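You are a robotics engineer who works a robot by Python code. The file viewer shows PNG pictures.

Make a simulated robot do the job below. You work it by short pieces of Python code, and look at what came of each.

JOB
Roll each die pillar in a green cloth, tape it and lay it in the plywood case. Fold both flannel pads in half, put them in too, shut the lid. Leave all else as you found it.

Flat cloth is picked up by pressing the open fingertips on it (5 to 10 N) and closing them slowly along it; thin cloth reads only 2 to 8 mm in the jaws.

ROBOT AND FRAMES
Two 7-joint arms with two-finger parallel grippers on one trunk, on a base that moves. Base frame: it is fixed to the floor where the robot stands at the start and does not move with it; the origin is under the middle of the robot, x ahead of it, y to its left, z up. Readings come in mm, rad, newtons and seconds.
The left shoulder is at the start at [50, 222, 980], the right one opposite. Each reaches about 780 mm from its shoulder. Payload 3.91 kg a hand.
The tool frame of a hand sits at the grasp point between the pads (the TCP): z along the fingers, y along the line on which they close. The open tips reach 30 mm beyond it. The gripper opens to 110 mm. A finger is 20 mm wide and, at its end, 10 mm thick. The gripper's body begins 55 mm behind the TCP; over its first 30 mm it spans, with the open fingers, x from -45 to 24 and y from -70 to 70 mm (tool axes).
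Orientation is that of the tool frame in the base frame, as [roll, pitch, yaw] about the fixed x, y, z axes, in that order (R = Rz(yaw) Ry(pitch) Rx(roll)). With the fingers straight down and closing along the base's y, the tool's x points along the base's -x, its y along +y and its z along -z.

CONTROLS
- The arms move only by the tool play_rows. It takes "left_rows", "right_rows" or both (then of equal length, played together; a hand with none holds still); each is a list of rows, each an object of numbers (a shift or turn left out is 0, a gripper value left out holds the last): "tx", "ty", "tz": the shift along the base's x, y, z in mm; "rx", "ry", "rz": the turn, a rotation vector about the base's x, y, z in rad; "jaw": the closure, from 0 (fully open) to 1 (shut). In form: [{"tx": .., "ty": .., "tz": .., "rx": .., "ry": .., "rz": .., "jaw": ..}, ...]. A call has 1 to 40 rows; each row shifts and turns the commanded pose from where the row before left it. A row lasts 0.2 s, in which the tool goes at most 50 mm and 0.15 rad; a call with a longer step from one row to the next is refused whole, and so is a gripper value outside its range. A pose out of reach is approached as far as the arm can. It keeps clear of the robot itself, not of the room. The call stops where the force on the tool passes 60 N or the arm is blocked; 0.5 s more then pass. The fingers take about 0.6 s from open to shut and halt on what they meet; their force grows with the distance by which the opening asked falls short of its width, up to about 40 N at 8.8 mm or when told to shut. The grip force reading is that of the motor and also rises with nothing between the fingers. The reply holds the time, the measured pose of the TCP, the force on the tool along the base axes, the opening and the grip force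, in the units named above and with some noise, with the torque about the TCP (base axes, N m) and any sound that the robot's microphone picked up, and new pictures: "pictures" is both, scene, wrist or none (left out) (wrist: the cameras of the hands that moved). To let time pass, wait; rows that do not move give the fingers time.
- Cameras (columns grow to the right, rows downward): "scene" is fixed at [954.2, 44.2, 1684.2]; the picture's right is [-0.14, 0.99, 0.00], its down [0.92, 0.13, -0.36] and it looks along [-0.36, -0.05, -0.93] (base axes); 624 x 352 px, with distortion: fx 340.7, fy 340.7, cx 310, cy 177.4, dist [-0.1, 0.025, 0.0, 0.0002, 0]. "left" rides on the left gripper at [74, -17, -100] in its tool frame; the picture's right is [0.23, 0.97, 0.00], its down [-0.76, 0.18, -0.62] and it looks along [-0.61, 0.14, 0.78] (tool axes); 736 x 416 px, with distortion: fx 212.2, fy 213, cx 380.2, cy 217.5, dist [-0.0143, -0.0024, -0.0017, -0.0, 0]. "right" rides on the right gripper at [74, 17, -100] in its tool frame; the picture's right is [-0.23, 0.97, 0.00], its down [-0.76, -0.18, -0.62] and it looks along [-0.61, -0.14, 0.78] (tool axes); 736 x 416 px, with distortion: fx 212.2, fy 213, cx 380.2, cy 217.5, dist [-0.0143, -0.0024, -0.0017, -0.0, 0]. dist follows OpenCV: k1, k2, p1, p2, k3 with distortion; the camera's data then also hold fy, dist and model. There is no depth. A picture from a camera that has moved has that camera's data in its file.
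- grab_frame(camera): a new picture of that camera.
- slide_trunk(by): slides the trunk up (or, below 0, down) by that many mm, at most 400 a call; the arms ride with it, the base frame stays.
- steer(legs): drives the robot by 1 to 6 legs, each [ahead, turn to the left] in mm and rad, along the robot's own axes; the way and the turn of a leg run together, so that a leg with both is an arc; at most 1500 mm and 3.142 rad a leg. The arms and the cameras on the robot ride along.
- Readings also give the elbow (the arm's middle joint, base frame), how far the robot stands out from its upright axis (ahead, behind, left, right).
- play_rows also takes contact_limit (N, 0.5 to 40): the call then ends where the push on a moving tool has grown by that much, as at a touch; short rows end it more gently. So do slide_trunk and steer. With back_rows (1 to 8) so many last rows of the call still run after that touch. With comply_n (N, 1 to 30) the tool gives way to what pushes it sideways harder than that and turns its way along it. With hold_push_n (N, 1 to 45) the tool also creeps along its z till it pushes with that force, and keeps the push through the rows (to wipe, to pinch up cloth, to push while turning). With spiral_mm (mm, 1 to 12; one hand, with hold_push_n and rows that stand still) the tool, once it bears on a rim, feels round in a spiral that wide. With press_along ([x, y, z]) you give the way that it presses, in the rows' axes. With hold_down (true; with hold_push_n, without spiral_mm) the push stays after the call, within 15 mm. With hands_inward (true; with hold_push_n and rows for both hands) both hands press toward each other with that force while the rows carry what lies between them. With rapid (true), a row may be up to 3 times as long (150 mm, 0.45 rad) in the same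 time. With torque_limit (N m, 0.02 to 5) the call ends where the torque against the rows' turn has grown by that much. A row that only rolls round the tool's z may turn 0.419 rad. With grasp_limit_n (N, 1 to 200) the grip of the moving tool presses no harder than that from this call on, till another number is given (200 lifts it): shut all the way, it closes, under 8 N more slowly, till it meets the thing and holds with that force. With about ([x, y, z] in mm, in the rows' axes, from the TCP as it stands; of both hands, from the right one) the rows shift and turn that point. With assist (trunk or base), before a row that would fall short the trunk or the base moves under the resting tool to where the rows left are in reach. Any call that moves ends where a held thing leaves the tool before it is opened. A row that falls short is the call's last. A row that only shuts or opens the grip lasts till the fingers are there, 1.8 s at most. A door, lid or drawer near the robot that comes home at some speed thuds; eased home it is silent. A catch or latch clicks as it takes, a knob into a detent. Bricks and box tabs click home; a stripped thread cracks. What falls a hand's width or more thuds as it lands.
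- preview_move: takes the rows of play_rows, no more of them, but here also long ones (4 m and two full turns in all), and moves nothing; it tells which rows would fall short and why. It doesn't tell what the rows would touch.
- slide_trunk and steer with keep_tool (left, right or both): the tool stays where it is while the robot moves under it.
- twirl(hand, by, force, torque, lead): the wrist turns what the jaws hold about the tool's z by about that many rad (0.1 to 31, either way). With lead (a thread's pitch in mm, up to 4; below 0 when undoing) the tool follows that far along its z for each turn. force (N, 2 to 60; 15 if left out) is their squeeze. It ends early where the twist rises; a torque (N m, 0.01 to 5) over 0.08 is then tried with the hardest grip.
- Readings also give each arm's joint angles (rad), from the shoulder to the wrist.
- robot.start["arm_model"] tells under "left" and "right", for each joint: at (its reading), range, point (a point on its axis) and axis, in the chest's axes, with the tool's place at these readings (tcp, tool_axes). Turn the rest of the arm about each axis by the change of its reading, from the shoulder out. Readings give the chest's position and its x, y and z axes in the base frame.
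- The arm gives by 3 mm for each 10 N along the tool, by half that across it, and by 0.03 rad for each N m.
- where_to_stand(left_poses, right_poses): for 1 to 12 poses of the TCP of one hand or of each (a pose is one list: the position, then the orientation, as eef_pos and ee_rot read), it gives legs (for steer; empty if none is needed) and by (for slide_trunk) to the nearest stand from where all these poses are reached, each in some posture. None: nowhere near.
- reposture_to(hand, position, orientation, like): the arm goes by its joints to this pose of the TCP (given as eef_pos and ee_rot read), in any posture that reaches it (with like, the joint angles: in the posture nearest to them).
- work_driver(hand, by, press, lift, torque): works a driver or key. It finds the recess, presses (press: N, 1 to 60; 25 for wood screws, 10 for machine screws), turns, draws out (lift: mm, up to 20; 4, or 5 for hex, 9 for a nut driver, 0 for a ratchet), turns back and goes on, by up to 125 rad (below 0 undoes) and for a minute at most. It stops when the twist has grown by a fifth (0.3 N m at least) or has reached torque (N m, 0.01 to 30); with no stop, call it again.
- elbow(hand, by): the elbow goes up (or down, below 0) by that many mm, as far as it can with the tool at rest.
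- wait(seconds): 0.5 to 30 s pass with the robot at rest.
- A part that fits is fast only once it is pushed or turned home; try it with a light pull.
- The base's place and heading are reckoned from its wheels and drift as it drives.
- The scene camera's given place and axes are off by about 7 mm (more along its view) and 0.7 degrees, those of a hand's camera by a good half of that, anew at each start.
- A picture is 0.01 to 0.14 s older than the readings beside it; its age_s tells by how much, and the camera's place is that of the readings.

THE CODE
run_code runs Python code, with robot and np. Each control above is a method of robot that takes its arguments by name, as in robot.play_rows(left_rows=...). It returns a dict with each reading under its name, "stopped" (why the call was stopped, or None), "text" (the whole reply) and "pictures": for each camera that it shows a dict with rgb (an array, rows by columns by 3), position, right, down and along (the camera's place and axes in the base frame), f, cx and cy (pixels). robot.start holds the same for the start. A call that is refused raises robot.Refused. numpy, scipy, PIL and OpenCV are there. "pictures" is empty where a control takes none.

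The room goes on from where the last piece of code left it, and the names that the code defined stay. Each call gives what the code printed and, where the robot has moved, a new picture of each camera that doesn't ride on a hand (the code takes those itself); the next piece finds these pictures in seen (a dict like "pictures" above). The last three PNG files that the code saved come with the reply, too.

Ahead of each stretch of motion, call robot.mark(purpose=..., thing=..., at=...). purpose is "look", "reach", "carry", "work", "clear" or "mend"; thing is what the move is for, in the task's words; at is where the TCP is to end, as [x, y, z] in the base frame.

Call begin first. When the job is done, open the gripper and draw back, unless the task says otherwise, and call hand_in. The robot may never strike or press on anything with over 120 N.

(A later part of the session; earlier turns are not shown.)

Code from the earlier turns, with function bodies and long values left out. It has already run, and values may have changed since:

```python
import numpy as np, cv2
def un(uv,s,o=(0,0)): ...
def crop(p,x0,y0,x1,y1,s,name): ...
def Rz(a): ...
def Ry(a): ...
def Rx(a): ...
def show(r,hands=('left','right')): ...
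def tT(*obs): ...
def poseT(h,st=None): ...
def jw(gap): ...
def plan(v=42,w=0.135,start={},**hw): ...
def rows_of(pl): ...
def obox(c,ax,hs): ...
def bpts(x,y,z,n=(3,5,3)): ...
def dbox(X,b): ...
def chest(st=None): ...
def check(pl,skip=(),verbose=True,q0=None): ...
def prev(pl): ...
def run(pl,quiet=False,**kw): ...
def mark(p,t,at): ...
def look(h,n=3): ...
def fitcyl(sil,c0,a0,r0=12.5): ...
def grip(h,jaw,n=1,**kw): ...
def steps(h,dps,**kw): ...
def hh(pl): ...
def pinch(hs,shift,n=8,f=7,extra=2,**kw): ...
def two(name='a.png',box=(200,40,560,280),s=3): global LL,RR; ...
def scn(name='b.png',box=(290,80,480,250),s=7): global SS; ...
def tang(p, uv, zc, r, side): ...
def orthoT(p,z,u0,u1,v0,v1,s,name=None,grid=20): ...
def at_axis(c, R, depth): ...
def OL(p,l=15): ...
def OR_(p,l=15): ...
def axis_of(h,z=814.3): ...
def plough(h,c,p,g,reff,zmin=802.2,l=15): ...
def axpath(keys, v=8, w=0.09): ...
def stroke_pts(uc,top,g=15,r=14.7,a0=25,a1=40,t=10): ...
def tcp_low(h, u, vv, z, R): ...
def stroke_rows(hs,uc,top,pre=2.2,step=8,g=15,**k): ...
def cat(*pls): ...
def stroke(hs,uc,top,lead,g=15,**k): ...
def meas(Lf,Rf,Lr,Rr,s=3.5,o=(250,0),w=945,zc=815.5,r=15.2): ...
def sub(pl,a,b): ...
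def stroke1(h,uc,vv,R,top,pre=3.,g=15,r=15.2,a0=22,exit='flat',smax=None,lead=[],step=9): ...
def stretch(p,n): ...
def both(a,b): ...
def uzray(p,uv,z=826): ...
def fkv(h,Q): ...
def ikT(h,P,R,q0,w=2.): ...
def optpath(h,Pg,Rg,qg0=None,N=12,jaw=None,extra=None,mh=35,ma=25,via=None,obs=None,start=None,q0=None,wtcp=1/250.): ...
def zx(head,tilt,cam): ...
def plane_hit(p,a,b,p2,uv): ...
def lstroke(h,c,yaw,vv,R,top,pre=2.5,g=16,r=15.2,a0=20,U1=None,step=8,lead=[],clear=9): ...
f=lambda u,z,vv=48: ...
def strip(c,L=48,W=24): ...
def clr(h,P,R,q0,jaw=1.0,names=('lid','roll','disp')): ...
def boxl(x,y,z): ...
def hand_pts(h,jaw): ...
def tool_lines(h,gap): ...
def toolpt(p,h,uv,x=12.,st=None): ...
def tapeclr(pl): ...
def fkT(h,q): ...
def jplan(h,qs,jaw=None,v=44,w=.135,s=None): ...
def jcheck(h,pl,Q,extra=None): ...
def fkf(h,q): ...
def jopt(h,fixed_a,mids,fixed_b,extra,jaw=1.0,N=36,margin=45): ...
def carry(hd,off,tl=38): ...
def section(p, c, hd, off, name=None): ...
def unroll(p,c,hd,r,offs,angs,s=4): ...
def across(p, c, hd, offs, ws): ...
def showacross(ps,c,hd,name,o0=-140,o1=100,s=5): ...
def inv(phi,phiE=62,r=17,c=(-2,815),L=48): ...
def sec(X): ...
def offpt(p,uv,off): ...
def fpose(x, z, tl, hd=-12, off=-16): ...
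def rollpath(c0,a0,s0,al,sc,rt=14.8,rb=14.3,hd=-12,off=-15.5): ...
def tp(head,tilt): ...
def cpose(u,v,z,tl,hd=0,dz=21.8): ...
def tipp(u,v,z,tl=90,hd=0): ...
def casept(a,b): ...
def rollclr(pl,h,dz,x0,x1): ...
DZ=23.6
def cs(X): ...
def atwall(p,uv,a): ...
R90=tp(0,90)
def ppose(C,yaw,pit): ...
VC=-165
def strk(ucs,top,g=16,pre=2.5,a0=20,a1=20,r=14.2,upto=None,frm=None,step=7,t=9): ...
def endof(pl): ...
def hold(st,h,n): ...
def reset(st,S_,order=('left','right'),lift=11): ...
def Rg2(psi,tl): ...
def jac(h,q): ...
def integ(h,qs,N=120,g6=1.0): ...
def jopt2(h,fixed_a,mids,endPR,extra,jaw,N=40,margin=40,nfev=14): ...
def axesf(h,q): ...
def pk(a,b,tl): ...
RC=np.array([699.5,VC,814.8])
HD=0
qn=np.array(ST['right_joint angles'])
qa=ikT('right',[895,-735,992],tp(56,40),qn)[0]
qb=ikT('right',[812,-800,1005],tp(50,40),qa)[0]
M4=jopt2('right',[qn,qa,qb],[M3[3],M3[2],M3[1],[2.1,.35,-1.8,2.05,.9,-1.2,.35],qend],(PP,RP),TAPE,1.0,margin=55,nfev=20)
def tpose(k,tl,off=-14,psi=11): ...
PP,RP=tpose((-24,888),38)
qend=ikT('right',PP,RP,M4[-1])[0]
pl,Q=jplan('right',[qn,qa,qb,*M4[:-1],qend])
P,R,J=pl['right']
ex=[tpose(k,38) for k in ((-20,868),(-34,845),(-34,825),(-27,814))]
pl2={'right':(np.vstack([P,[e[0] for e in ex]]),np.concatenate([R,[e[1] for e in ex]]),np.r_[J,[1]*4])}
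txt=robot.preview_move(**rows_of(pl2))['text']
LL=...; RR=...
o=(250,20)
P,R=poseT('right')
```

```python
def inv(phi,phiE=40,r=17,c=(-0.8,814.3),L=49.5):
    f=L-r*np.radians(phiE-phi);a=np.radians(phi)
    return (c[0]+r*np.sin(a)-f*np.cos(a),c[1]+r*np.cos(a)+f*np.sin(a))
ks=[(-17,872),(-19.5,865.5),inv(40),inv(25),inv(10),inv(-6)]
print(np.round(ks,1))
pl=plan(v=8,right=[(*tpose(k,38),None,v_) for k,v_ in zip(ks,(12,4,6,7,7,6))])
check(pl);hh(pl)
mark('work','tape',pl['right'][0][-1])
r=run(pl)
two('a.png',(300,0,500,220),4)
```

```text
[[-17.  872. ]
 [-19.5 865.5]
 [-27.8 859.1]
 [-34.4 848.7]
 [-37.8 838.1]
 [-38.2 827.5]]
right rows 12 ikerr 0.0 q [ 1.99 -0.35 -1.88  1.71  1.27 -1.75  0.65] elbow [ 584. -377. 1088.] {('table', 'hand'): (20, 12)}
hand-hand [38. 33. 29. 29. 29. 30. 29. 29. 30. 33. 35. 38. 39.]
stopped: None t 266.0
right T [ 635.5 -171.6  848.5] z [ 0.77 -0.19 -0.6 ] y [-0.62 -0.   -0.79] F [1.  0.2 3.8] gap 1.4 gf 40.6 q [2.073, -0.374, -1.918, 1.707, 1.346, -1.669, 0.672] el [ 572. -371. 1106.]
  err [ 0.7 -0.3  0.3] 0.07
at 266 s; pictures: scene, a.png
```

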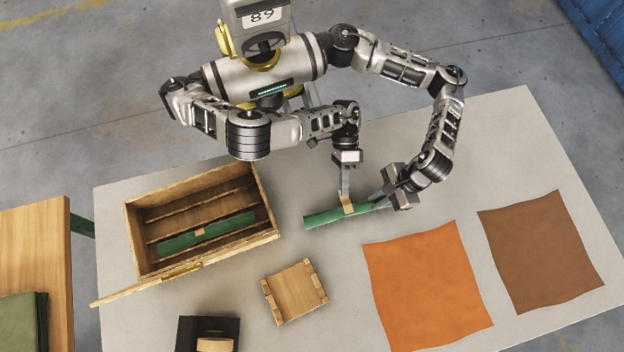

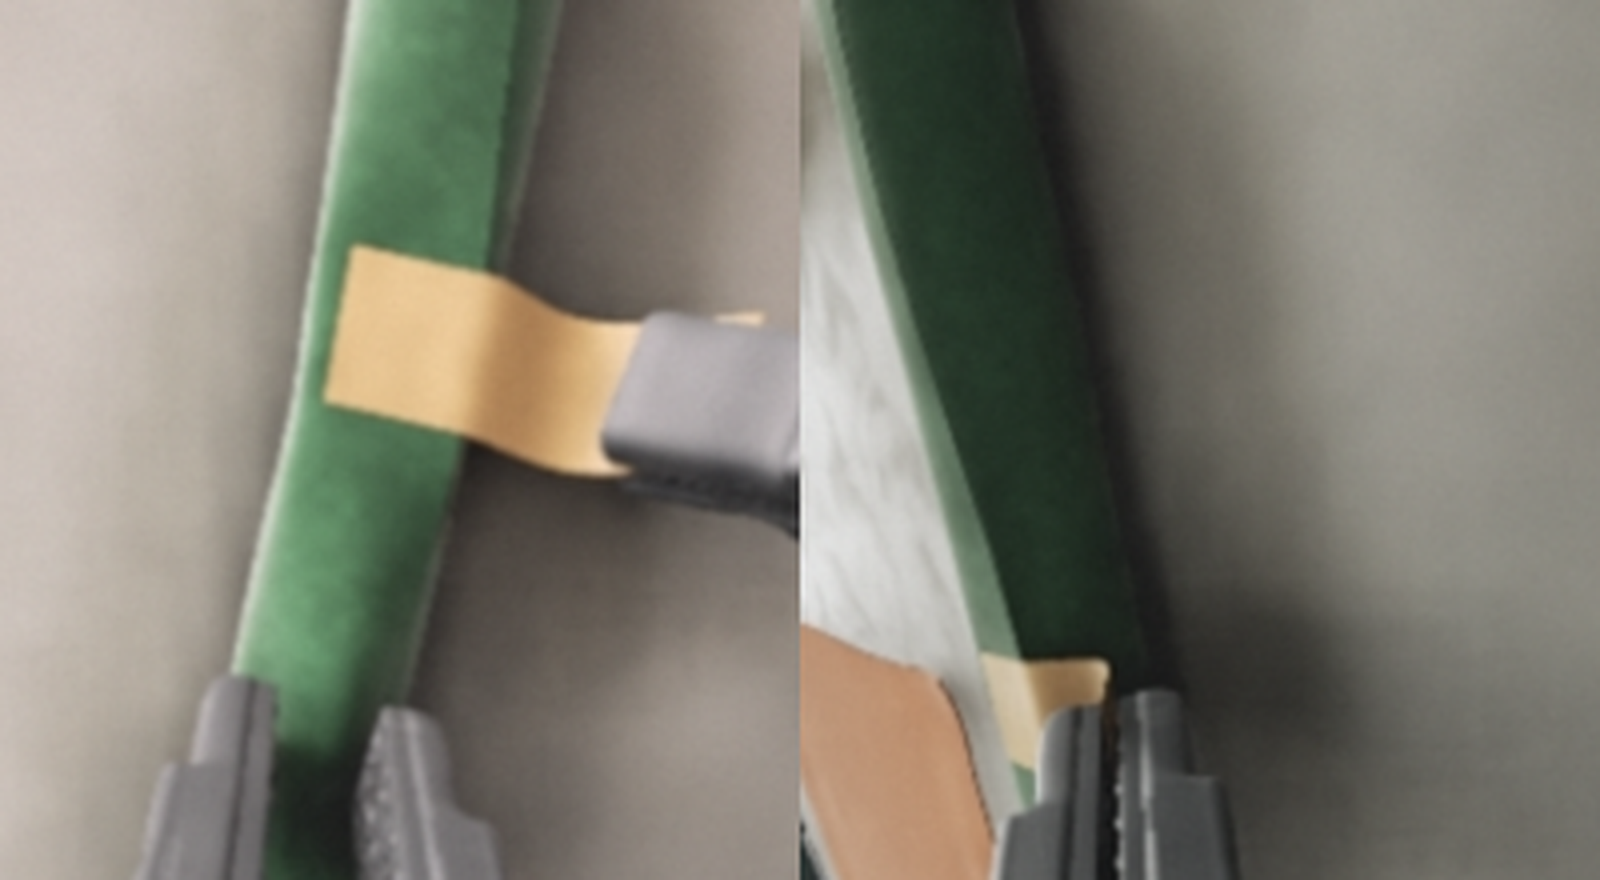

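```python
o=(300,0)
for a,b in (((354,244),(183,654)),((495,276),(225,660)),((590,320),(305,660))):
    X,res=tT((LL,un(a,4,o)),(RR,un(b,4,o)));print(sec(X),res)
for uv in ((354,244),(420,258),(495,276),(540,297),(590,320),(640,323)): print(uv,offpt(LL,un(uv,4,o),-24.5))
for uv in ((324,401),(390,417),(462,434),(520,458),(580,476)): print(uv,offpt(LL,un(uv,4,o),-0.8))
showacross([RR,LL],RC,HD,'b.png',-80,60,7)
```

```text
[  9.2 -24.5 827.7] [0.8 0.8]
[-13.7 -25.1 829.7] [1.1 1.1]
[-32.5 -25.1 824.4] [0.5 0.5]
(354, 244) [  8.9 -24.5 826.1]
(420, 258) [ -1.8 -24.5 827.6]
(495, 276) [-14.2 -24.5 828.7]
(540, 297) [-22.7 -24.5 826.7]
(590, 320) [-32.7 -24.5 824.5]
(640, 323) [-40.2 -24.5 827.9]
(324, 401) [  8.9  -0.8 824.8]
(390, 417) [ -2.3  -0.8 825.5]
(462, 434) [-14.7  -0.8 826.4]
(520, 458) [-26.3  -0.8 822.9]
(580, 476) [-37.9  -0.8 822.1]
view angle -61.0 dist 182
view angle 5.9 dist 160
at 266 s; pictures: b.png
```

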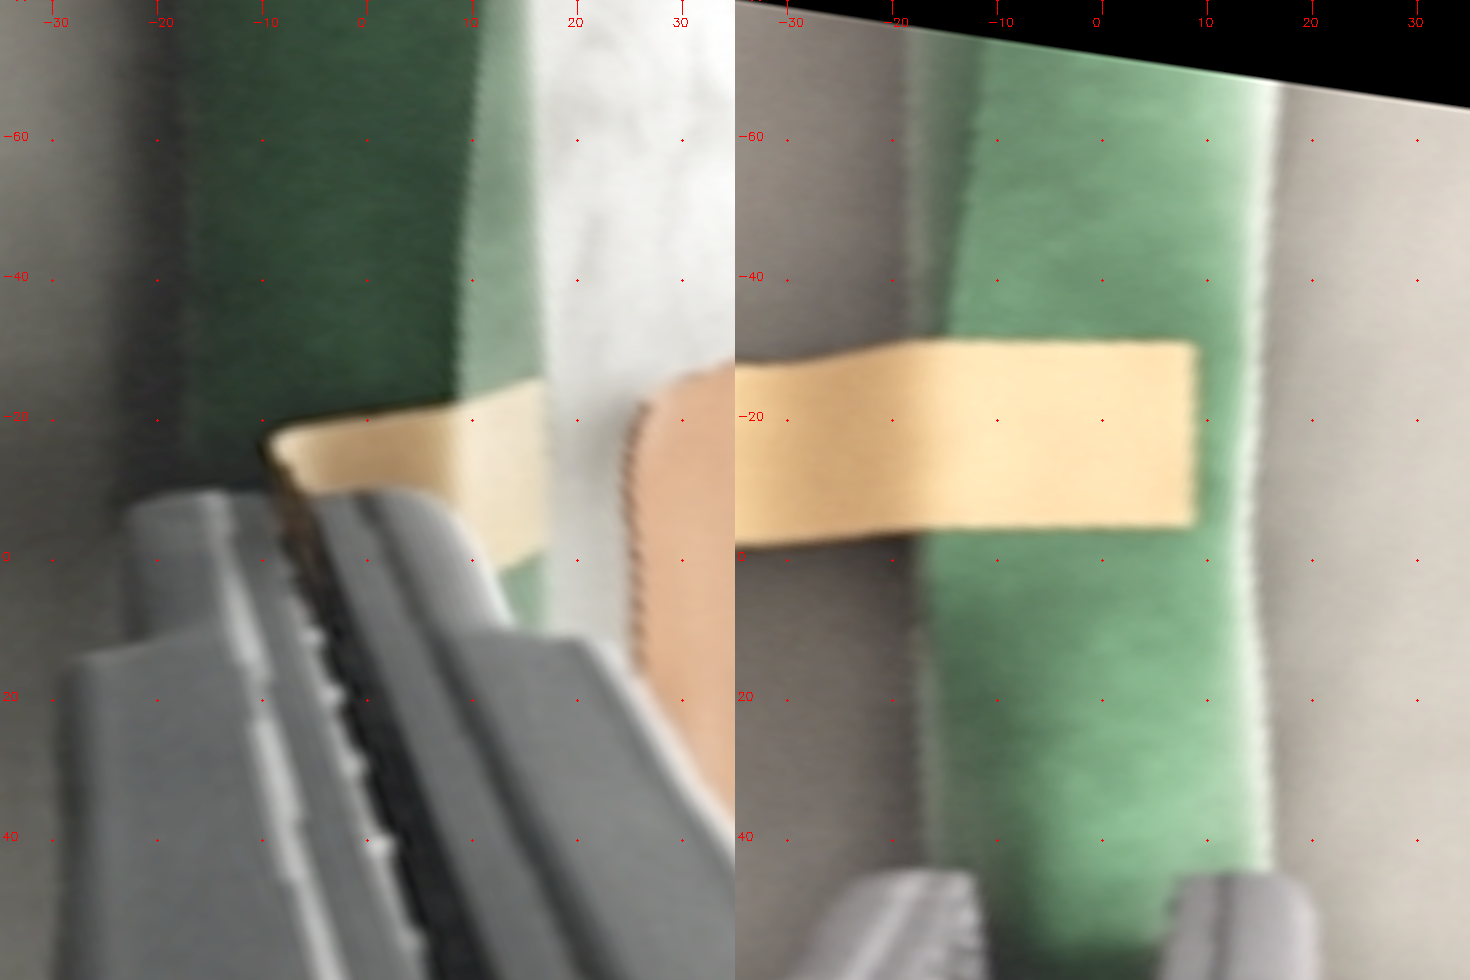

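```python
P,R=poseT('right');zt=R[:,2];vt=VC-13
OR3=Rx(10)@R90
W=[(P-2*zt,R,jw(12),1.2),(P-27*zt+[0,0,2],R,None,13),(P-40*zt+[8,-2,28],Rx(3)@tp(-9,52),jw(16),18),(tcp_low('right',668,vt,868,Rx(8)@tp(-2,80)),Rx(8)@tp(-2,80),jw(18),18),(tcp_low('right',675,vt,852,OR3),OR3,None,10)]
pl=plan(v=18,right=W);check(pl);hh(pl);prev(pl)
P_,R_,_=pl['right'];print([sec(P_[i]+30*R_[i][:,2])[[0,2]].round(0).tolist() for i in range(len(P_))])
```

```text
right rows 13 ikerr 0.0 q [ 1.63  0.08 -1.35  1.48  1.62 -1.63 -0.04] elbow [ 644. -495. 1004.] {('table', 'hand'): (18, 2)}
hand-hand [39. 39. 39. 39. 42. 44. 53. 56. 41. 33. 36. 29. 28. 25.]
every row is in reach
[[-41.0, 830.0], [-41.0, 830.0], [-42.0, 831.0], [-49.0, 836.0], [-61.0, 846.0], [-64.0, 858.0], [-67.0, 874.0], [-69.0, 876.0], [-61.0, 874.0], [-47.0, 872.0], [-35.0, 870.0], [-29.0, 868.0], [-25.0, 859.0], [-24.0, 854.0]]
at 266 s; pictures: scene
```

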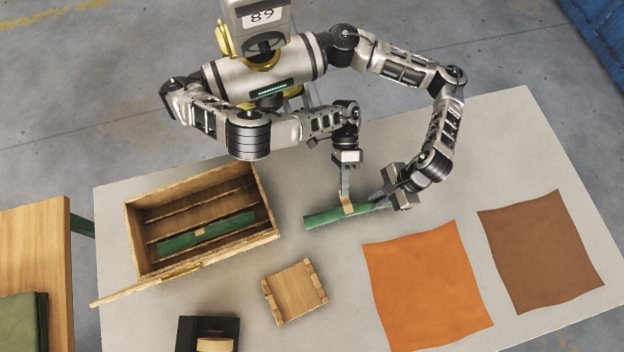

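```python
r=run(pl)
two('a.png',(300,0,500,220),4)
```

```text
stopped: None t 269.2
right T [ 675.  -183.6  882.9] z [ 0.    0.18 -0.98] y [-1.  0. -0.] F [-1.2  0.1 -0.1] gap 16.4 gf 0.1 q [1.728, 0.103, -1.473, 1.494, 1.726, -1.515, -0.044] el [ 642. -502. 1031.]
  err [-0.  -0.4 -0.4] 0.4
at 269 s; pictures: scene, a.png
```

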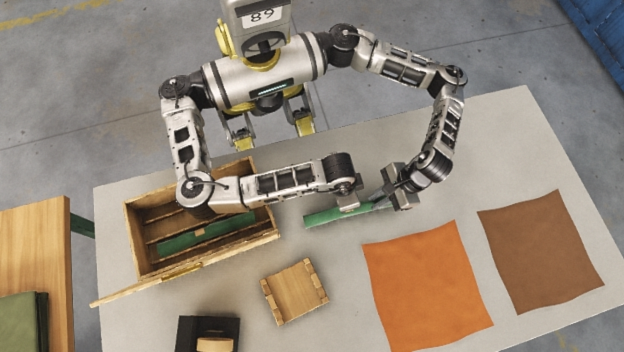

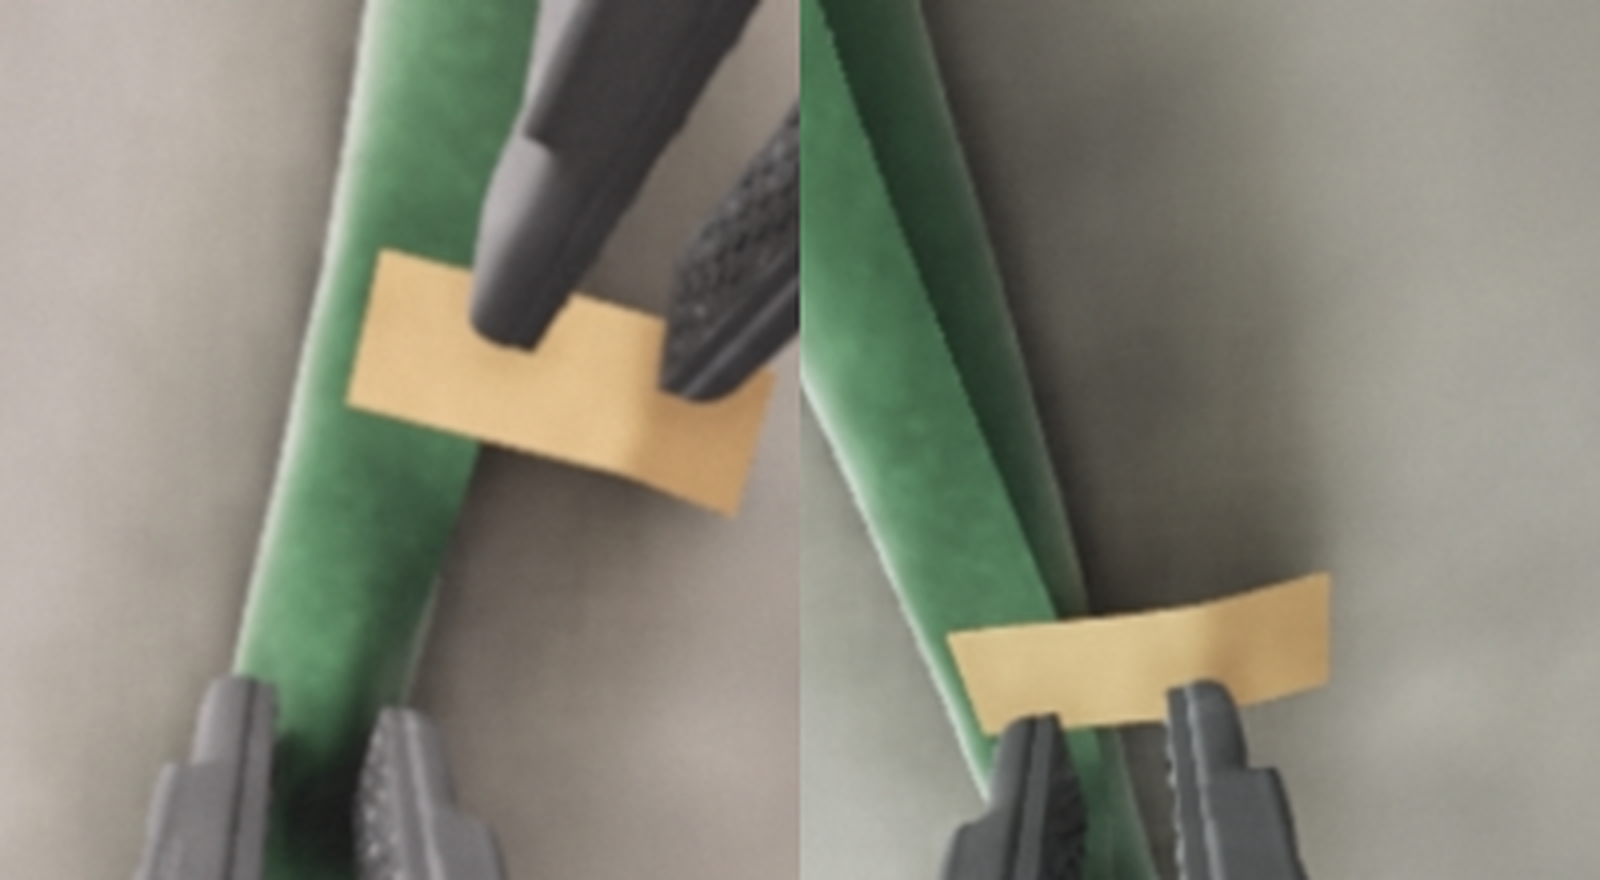

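```python
RR=look('right',4);LL=look('left',4);SS=look('scene',5);showacross([RR,LL,SS],RC,HD,'b.png',-140,100,5)
o=(300,0)
for a,b in (((382,249),(147,634)),((775,375),(531,572)),((736,518),(529,686))):
    X,res=tT((LL,un(a,4,o)),(RR,un(b,4,o)));print(sec(X),res)
```

```text
view angle -14.9 dist 156
view angle 5.9 dist 160
view angle 13.3 dist 908
[  5.2 -25.5 825.6] [0.8 0.8]
[-65.2 -22.6 828.4] [0.5 0.5]
[-63.9   1.7 829. ] [0.7 0.7]
at 269 s; pictures: b.png
```

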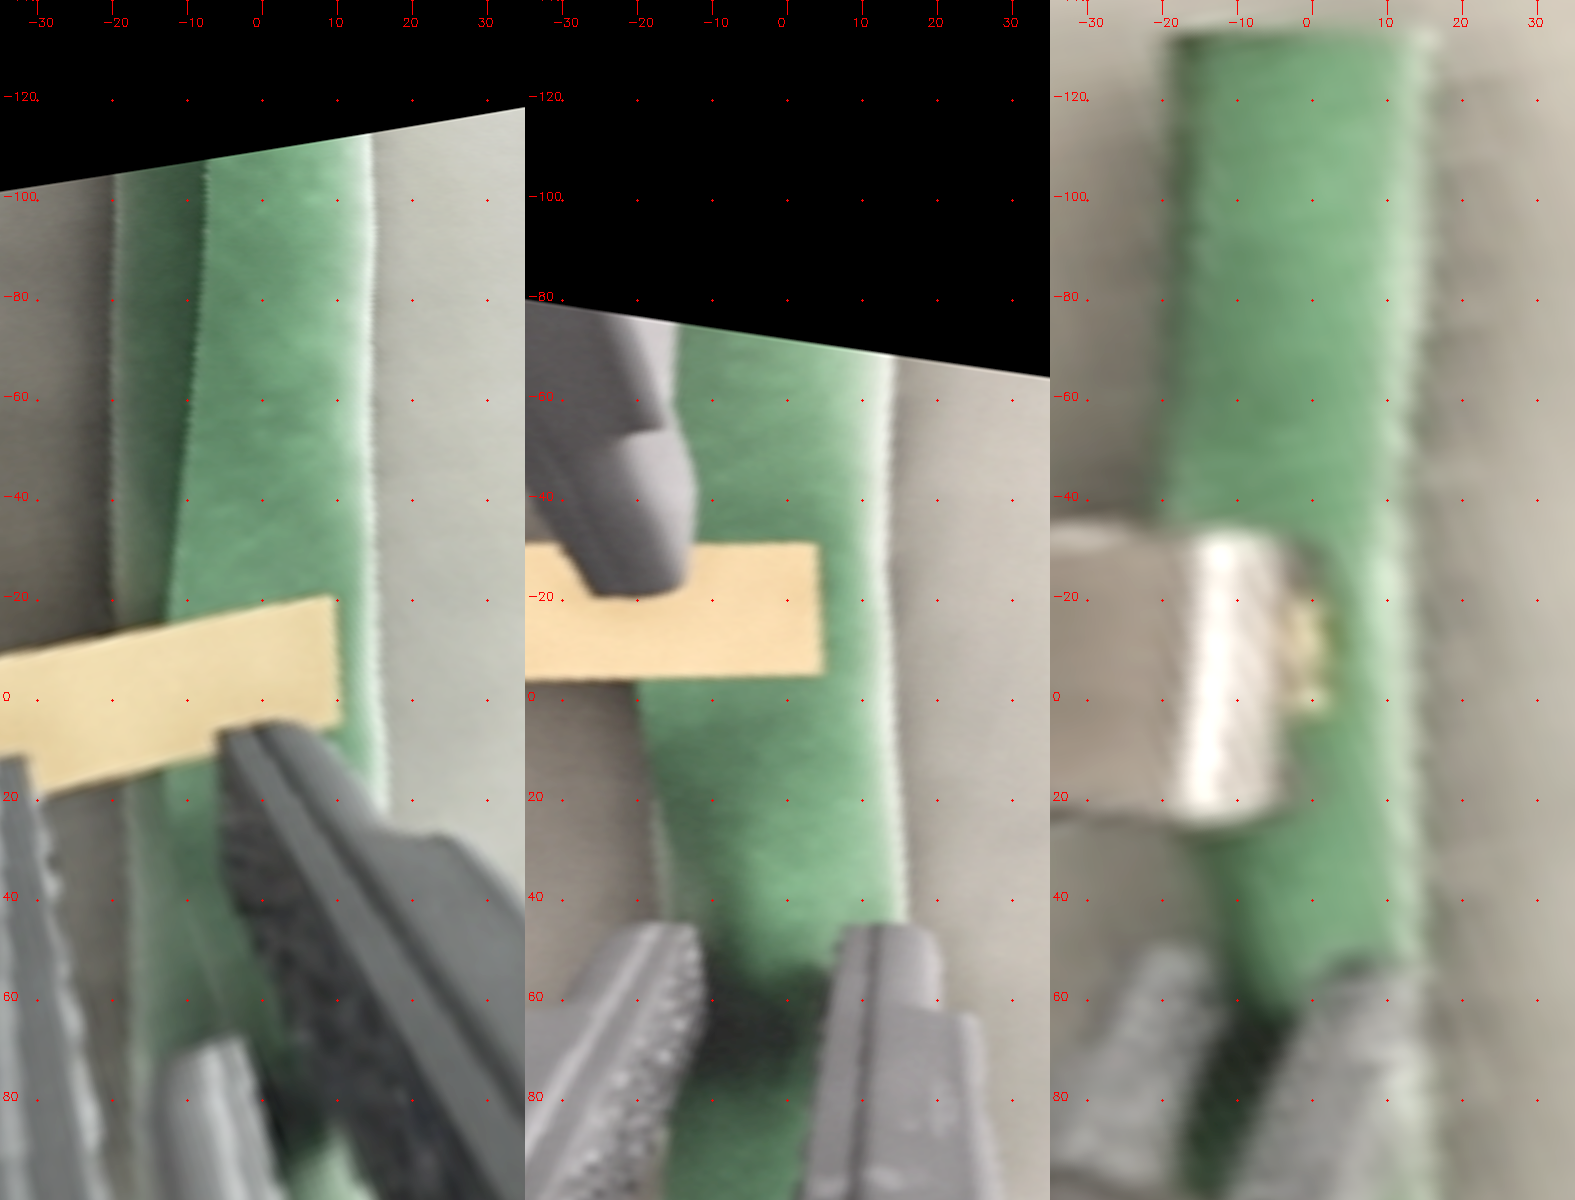

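```python
vt=VC-12.5;uc=697
pts,sroll=stroke_pts(uc,826.3,g=18,r=14.8,a0=20,a1=5,t=9)
U=np.linspace(pts[0,0],pts[-1,0],15);Z=np.interp(U,pts[:,0],pts[:,1]);print(sroll,U[[0,-1]])
R7_=Rx(7)@R90
p0=plan(v=9,right=[(tcp_low('right',U[0],vt+3,834,R7_),R7_,jw(18)),(tcp_low('right',U[0],vt+3,Z[0],R7_),R7_,None,3.5)])
hh(p0)
r=run(p0);last=endof(p0)
PL,RL_=poseT('left')
pll=plan(v=40,left=[(PL-22*RL_[:,2]+[0,0,6],None,None,12),([745,-15,905],OL(0,22),jw(40)),([815,30,905],OL(-8,8),jw(80))])
check(pll);hh(pll)
mark('reach','orange flannel pad',[815,30,905]);r=run(pll)
le=np.r_[7,4.5,2,np.zeros(12)];vs=vt+np.r_[3,2,1,np.zeros(12)]
p1={'right':(np.array([tcp_low('right',u,v_,z,Rx(l)@R90) for u,z,l,v_ in zip(U,Z,le,vs)]),np.array([Rx(l)@R90 for l in le]),np.full(15,jw(18)))}
check(p1)
mark('work','tape',p1['right'][0][-1]);r=run(p1)
RR=look('right',6);scn('b.png',(290,130,480,270),7);crop(RR,250,0,470,250,5,'c.png')
```

```text
43.80650523117354 [673.94 760.1 ]
hand-hand [26. 23. 19. 20. 23. 25. 26.]
stopped: None t 270.5
right T [ 672.9 -177.3  857.5] z [ 0.    0.12 -0.99] y [-1.  0. -0.] F [-0.5  0.5  1.6] gap 16.4 gf 0.0 q [1.717, 0.047, -1.538, 1.452, 1.716, -1.513, -0.04] el [ 641. -485. 1027.]
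  err [-1.   0.8  1.1] 0.43
left rows 8 ikerr 0.0 q [ 1.67  0.68 -1.35  1.07 -1.54  1.68 -1.28] elbow [ 517.  114. 1012.] {('table', 'hand'): (24, 0)}
hand-hand [ 24.  29.  32.  40.  62.  98. 116. 126. 133.]
stopped: None t 272.7
left T [815.9  30.5 904.1] z [ 0.13 -0.14 -0.98] y [-0.99  0.   -0.13] F [ 1.3 -0.6  1.6] gap 79.8 gf 0.1 q [1.658, 0.665, -1.323, 1.061, -1.564, 1.702, -1.288] el [ 520.  112. 1008.]
  err [ 0.9  0.5 -0.9] 0.55
right rows 14 ikerr 0.0 q [ 1.72 -0.13 -1.59  0.92  1.71 -1.63 -0.4 ] elbow [ 629. -434. 1026.] {('lid', 'arm'): (28, 14), ('table', 'hand'): (23, 8)}
stopped: None t 275.8
right T [ 760.3 -177.1  858.2] z [-0.01 -0.   -1.  ] y [-1.    0.    0.01] F [-0.3 -0.3  5.3] gap 17.5 gf 0.0 q [1.714, -0.136, -1.566, 0.902, 1.695, -1.651, -0.405] el [ 628. -432. 1024.]
  err [0.2 0.4 2. ] 0.45
at 276 s; pictures: scene, b.png, c.png
```

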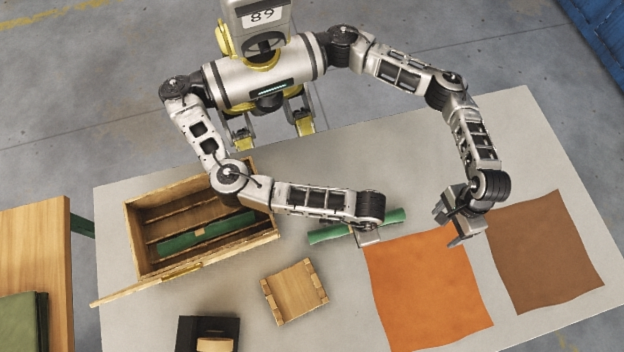

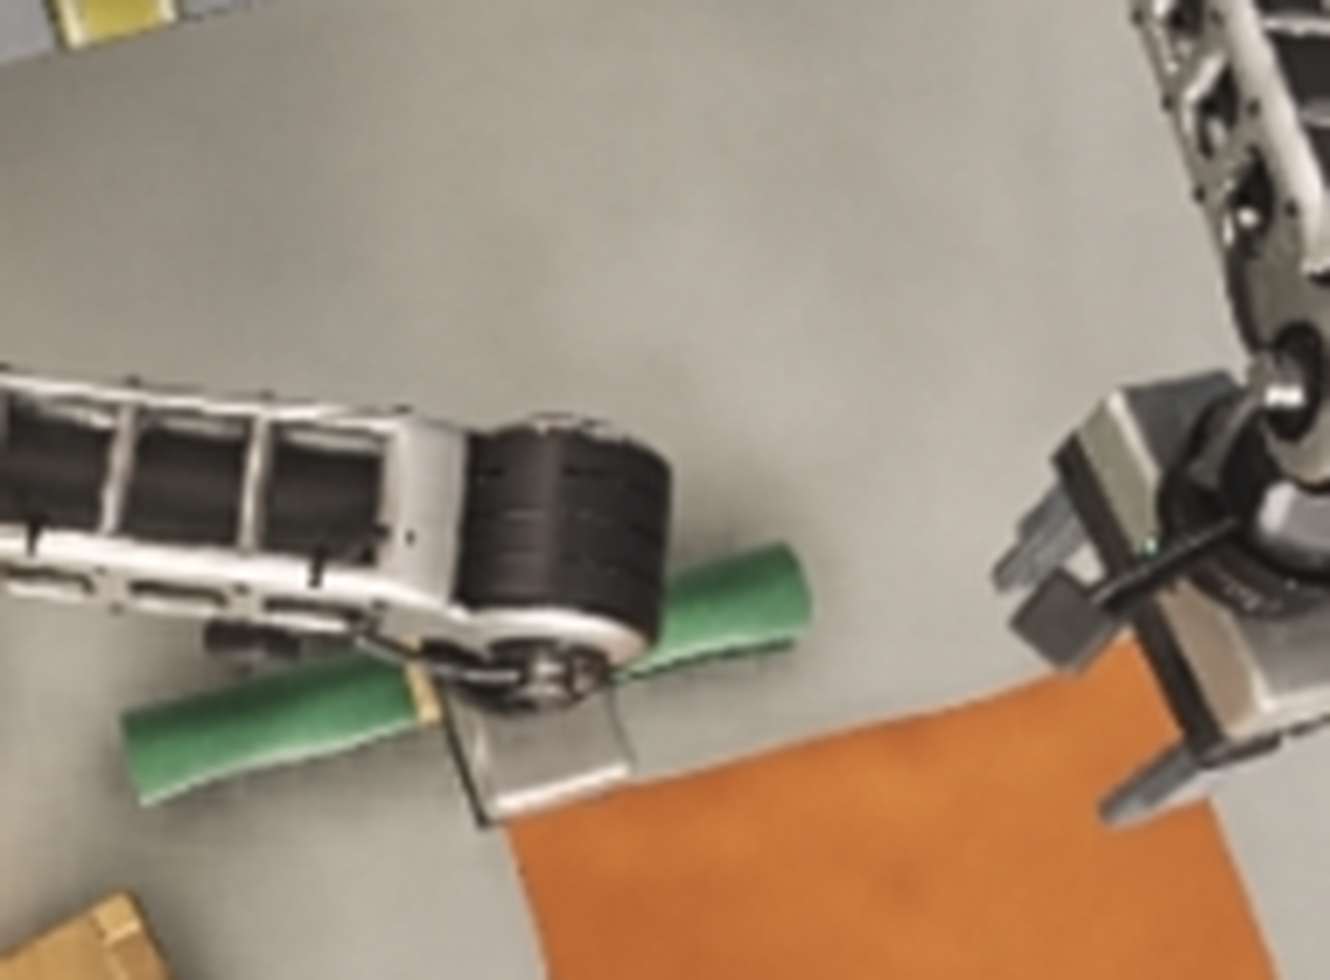

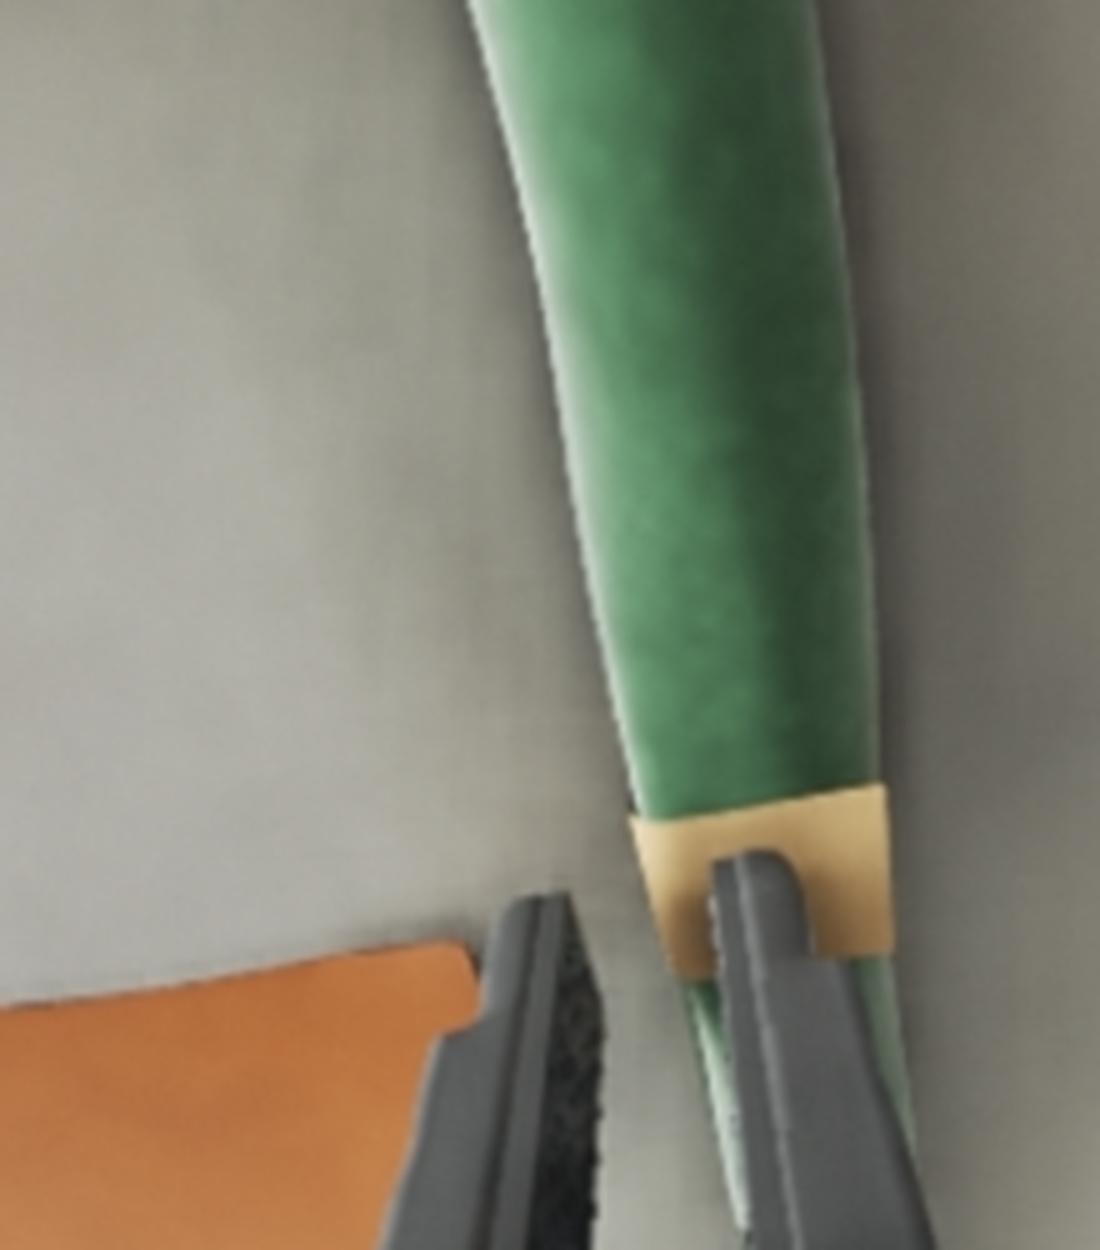

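```python
RC=np.array([743,VC,814.6]);showacross([RR,SS],RC,HD,'b.png',-140,140,4)
last=endof(p1)
pts,_=stroke_pts(743,826.2,g=18,r=14.8,a0=18,a1=5,t=9)
U=np.linspace(pts[0,0],pts[17,0],11);Z=np.interp(U,pts[:,0],pts[:,1]);print(U[[0,-1]])
A=last['right'][0];E=tcp_low('right',U[0],vt,Z[0],R90)
Pp=np.array([A,A+[-1,0,8],[(A[0]+E[0])/2,vt,A[2]+13],E+[0,0,11],E+[0,0,3.5]]+[tcp_low('right',u,vt,z,R90) for u,z in zip(U,Z)])
p2={'right':(Pp,np.array([R90]*len(Pp)),np.full(len(Pp),jw(18)))};check(p2);prev(p2)
```

```text
view angle 0.9 dist 141
view angle 10.6 dist 900
[720.43 785.  ]
right rows 15 ikerr 0.0 q [ 1.71 -0.2  -1.58  0.72  1.68 -1.65 -0.53] elbow [ 623. -415. 1021.] {('lid', 'arm'): (27, 13), ('table', 'hand'): (23, 12)}
every row is in reach
at 276 s; pictures: scene, b.png
```

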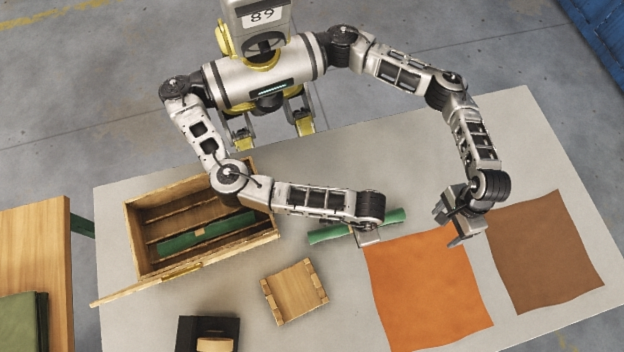

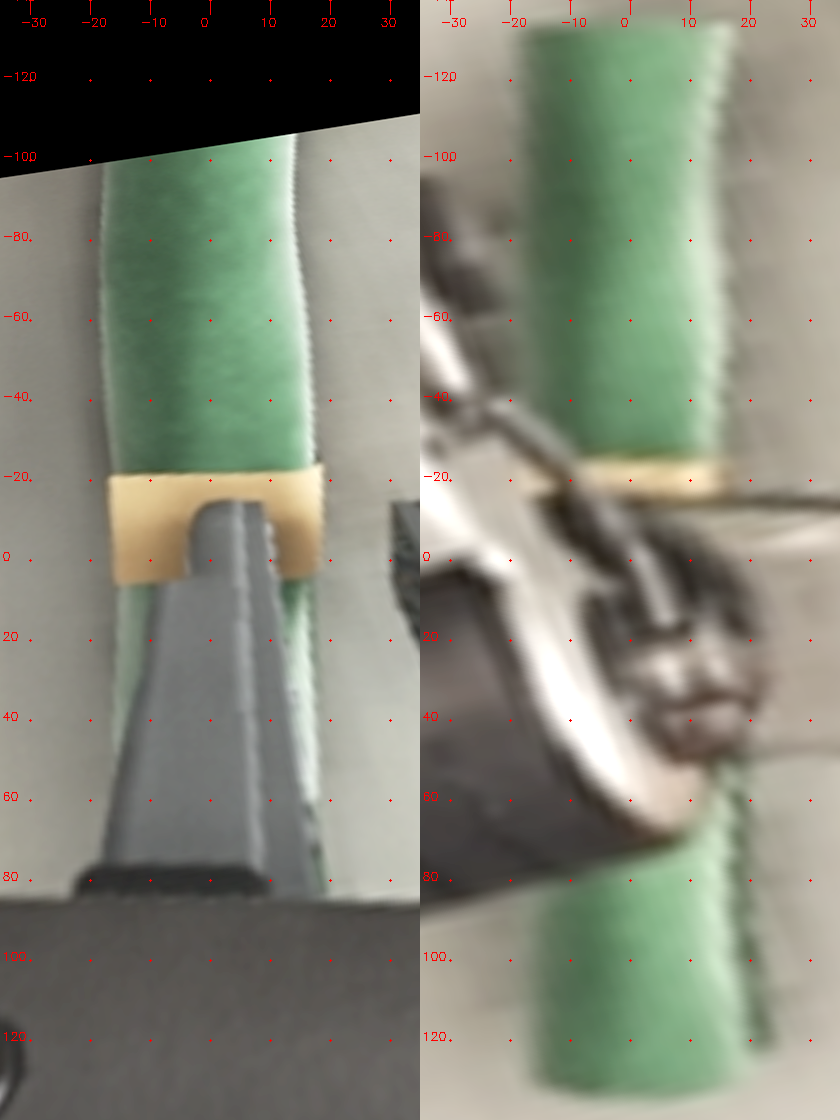

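```python
r=run(p2)
RR=look('right',6);scn('b.png',(290,130,480,270),7);crop(RR,250,0,470,250,5,'c.png')
RC=np.array([776,VC,814.6]);showacross([RR,SS],RC,HD,'a.png',-140,140,4)
```

```text
stopped: None t 279.2
right T [ 785.6 -176.9  858.2] z [-0.01 -0.   -1.  ] y [-1.    0.    0.01] F [-0.2 -1.2  3.6] gap 17.5 gf 0.2 q [1.714, -0.208, -1.576, 0.696, 1.691, -1.66, -0.539] el [ 622. -411. 1021.]
  err [0.6 0.6 2. ] 0.4
view angle -2.2 dist 141
view angle 8.5 dist 894
at 279 s; pictures: scene, b.png, c.png, a.png
```

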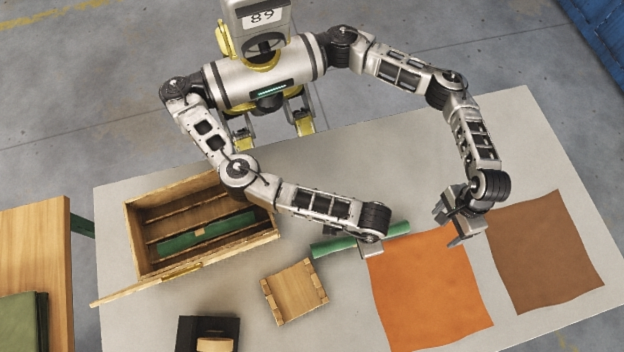

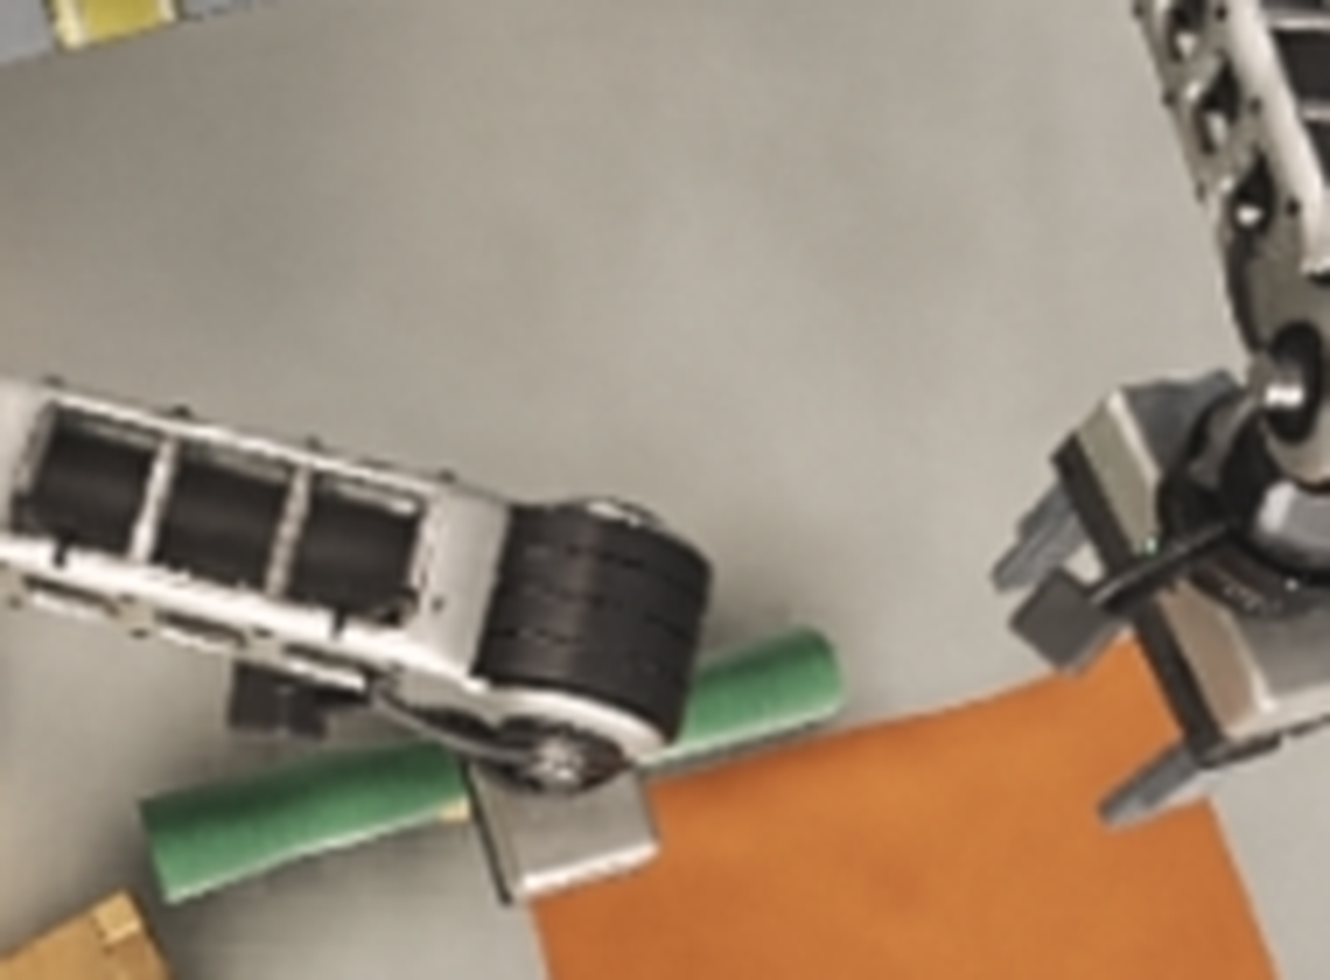

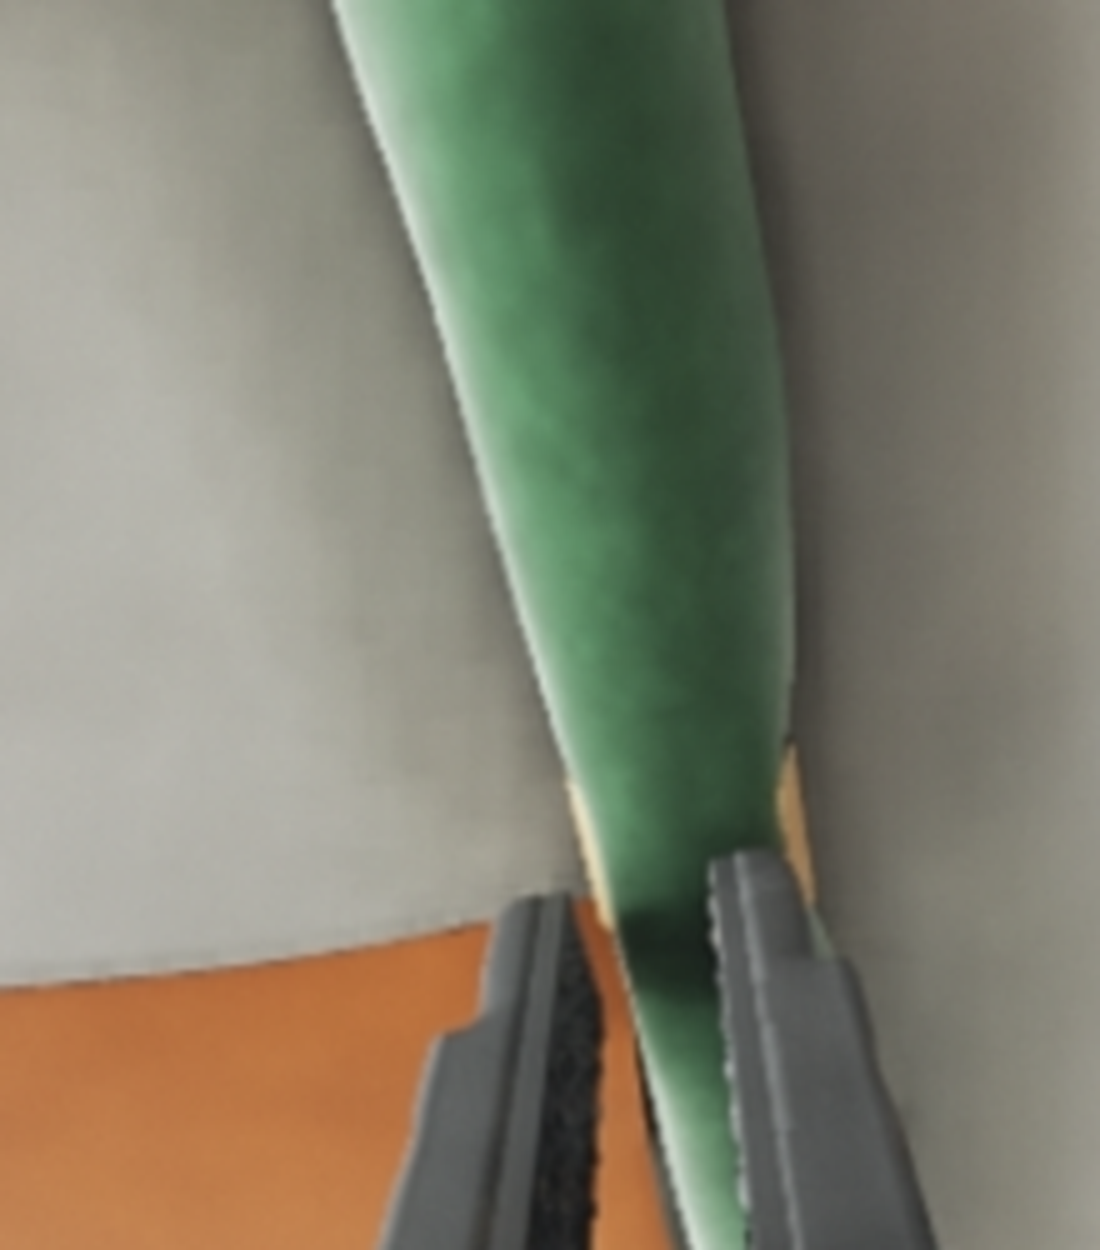

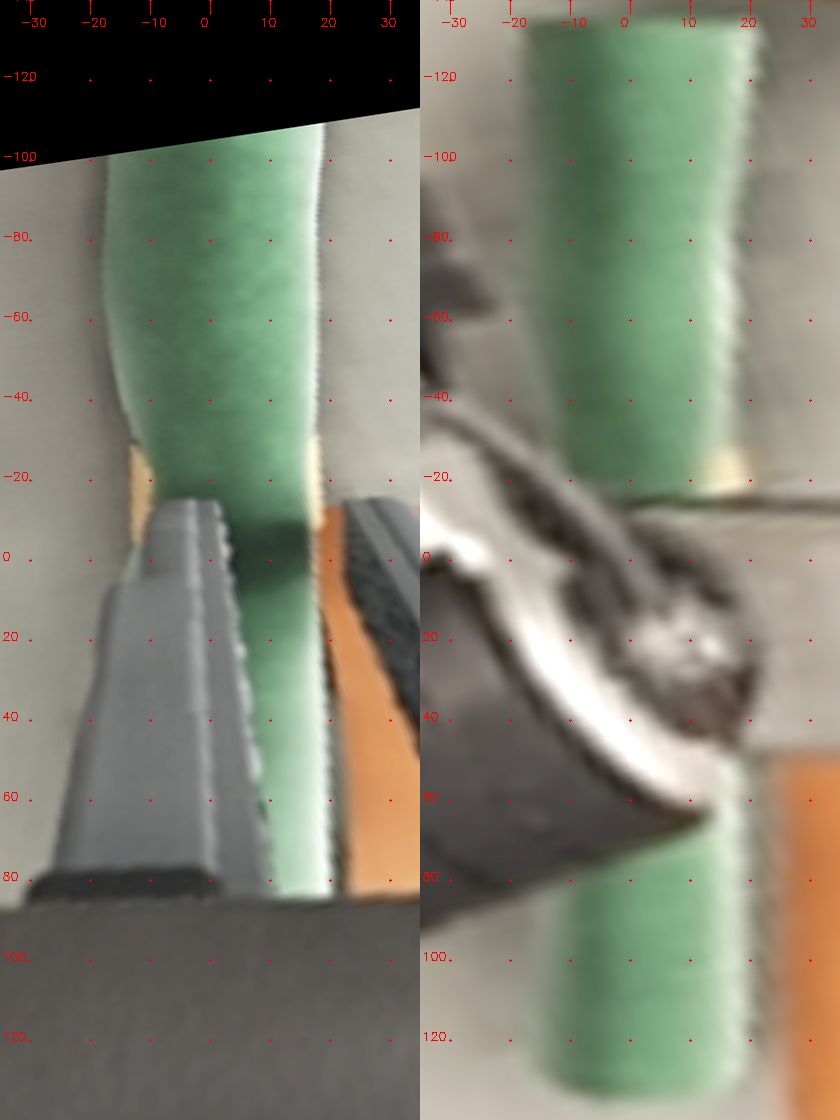

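```python
last=endof(p2);A=last['right'][0]
pl=plan(v=10,w=.1,start=last,right=[(A+[0,0,8],None,jw(24),4),(*tipp(779,vt,835,86),jw(42),6),(*tipp(779,vt,820,82),jw(43),8),(*tipp(780.5,vt,808.3,81),jw(42),8)])
check(pl)
mark('reach','second rolled pillar',pl['right'][0][-1])
r=run(pl);r=grip('right',1.0,3)
RR=look('right');crop(RR,250,0,470,250,4,'a.png')
tg=casept(-28.5,-12.5);t1=casept(-20,-12.5)
W=[(*cpose(776,vt,846,82,0,DZ),None,12),(*cpose(715,-205,925,80,1,DZ),None,38),cpose(645,-370,955,80,4,DZ),(*cpose(t1[0],t1[1]+12,940,84,6.5,DZ),None,35),(*cpose(t1[0],t1[1],862,95,6.5,DZ),None,22)]
pl=plan(v=42,right=W);check(pl);prev(pl);rollclr(pl,'right',DZ,-147,122);hh(pl)
```

```text
right rows 8 ikerr 0.0 q [ 1.71 -0.1  -1.63  1.02  1.58 -1.53 -0.33] elbow [ 632. -443. 1020.] {('lid', 'arm'): (27, 8), ('table', 'hand'): (3, 8)}
stopped: None t 281.2
right T [ 777.1 -176.9  837.1] z [ 0.15 -0.   -0.99] y [-0.99  0.   -0.15] F [ 0.3  0.3 -0.9] gap 42.3 gf 0.0 q [1.712, -0.106, -1.646, 1.005, 1.593, -1.524, -0.342] el [ 631. -440. 1022.]
  err [ 1.3  0.6 -0.8] 0.37
stopped: None t 282.6
right T [ 776.5 -176.6  837. ] z [ 0.15 -0.01 -0.99] y [-0.99 -0.   -0.15] F [ 0.4 -0.2 -1. ] gap 27.6 gf 39.8 q [1.714, -0.106, -1.648, 1.011, 1.59, -1.524, -0.337] el [ 631. -440. 1022.]
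right rows 20 ikerr 0.0 q [ 1.77  1.31 -1.43  2.2   1.88 -1.86 -0.63] elbow [ 474. -795. 1003.] {('lid', 'arm'): (28, 0), ('table', 'hand'): (5, 0)}
every row is in reach
roll {'lid': (20, 7), 'back': (29, 7), 'wl': (27, 17), 'wr': (30, 20), 'table': (-5, 0)}
hand-hand [ 96.  96.  97.  95.  93. 112. 134. 163. 205. 252. 296. 335. 376. 418. 455. 482. 493. 496. 497. 496. 496.]
at 283 s; pictures: scene, a.png
```

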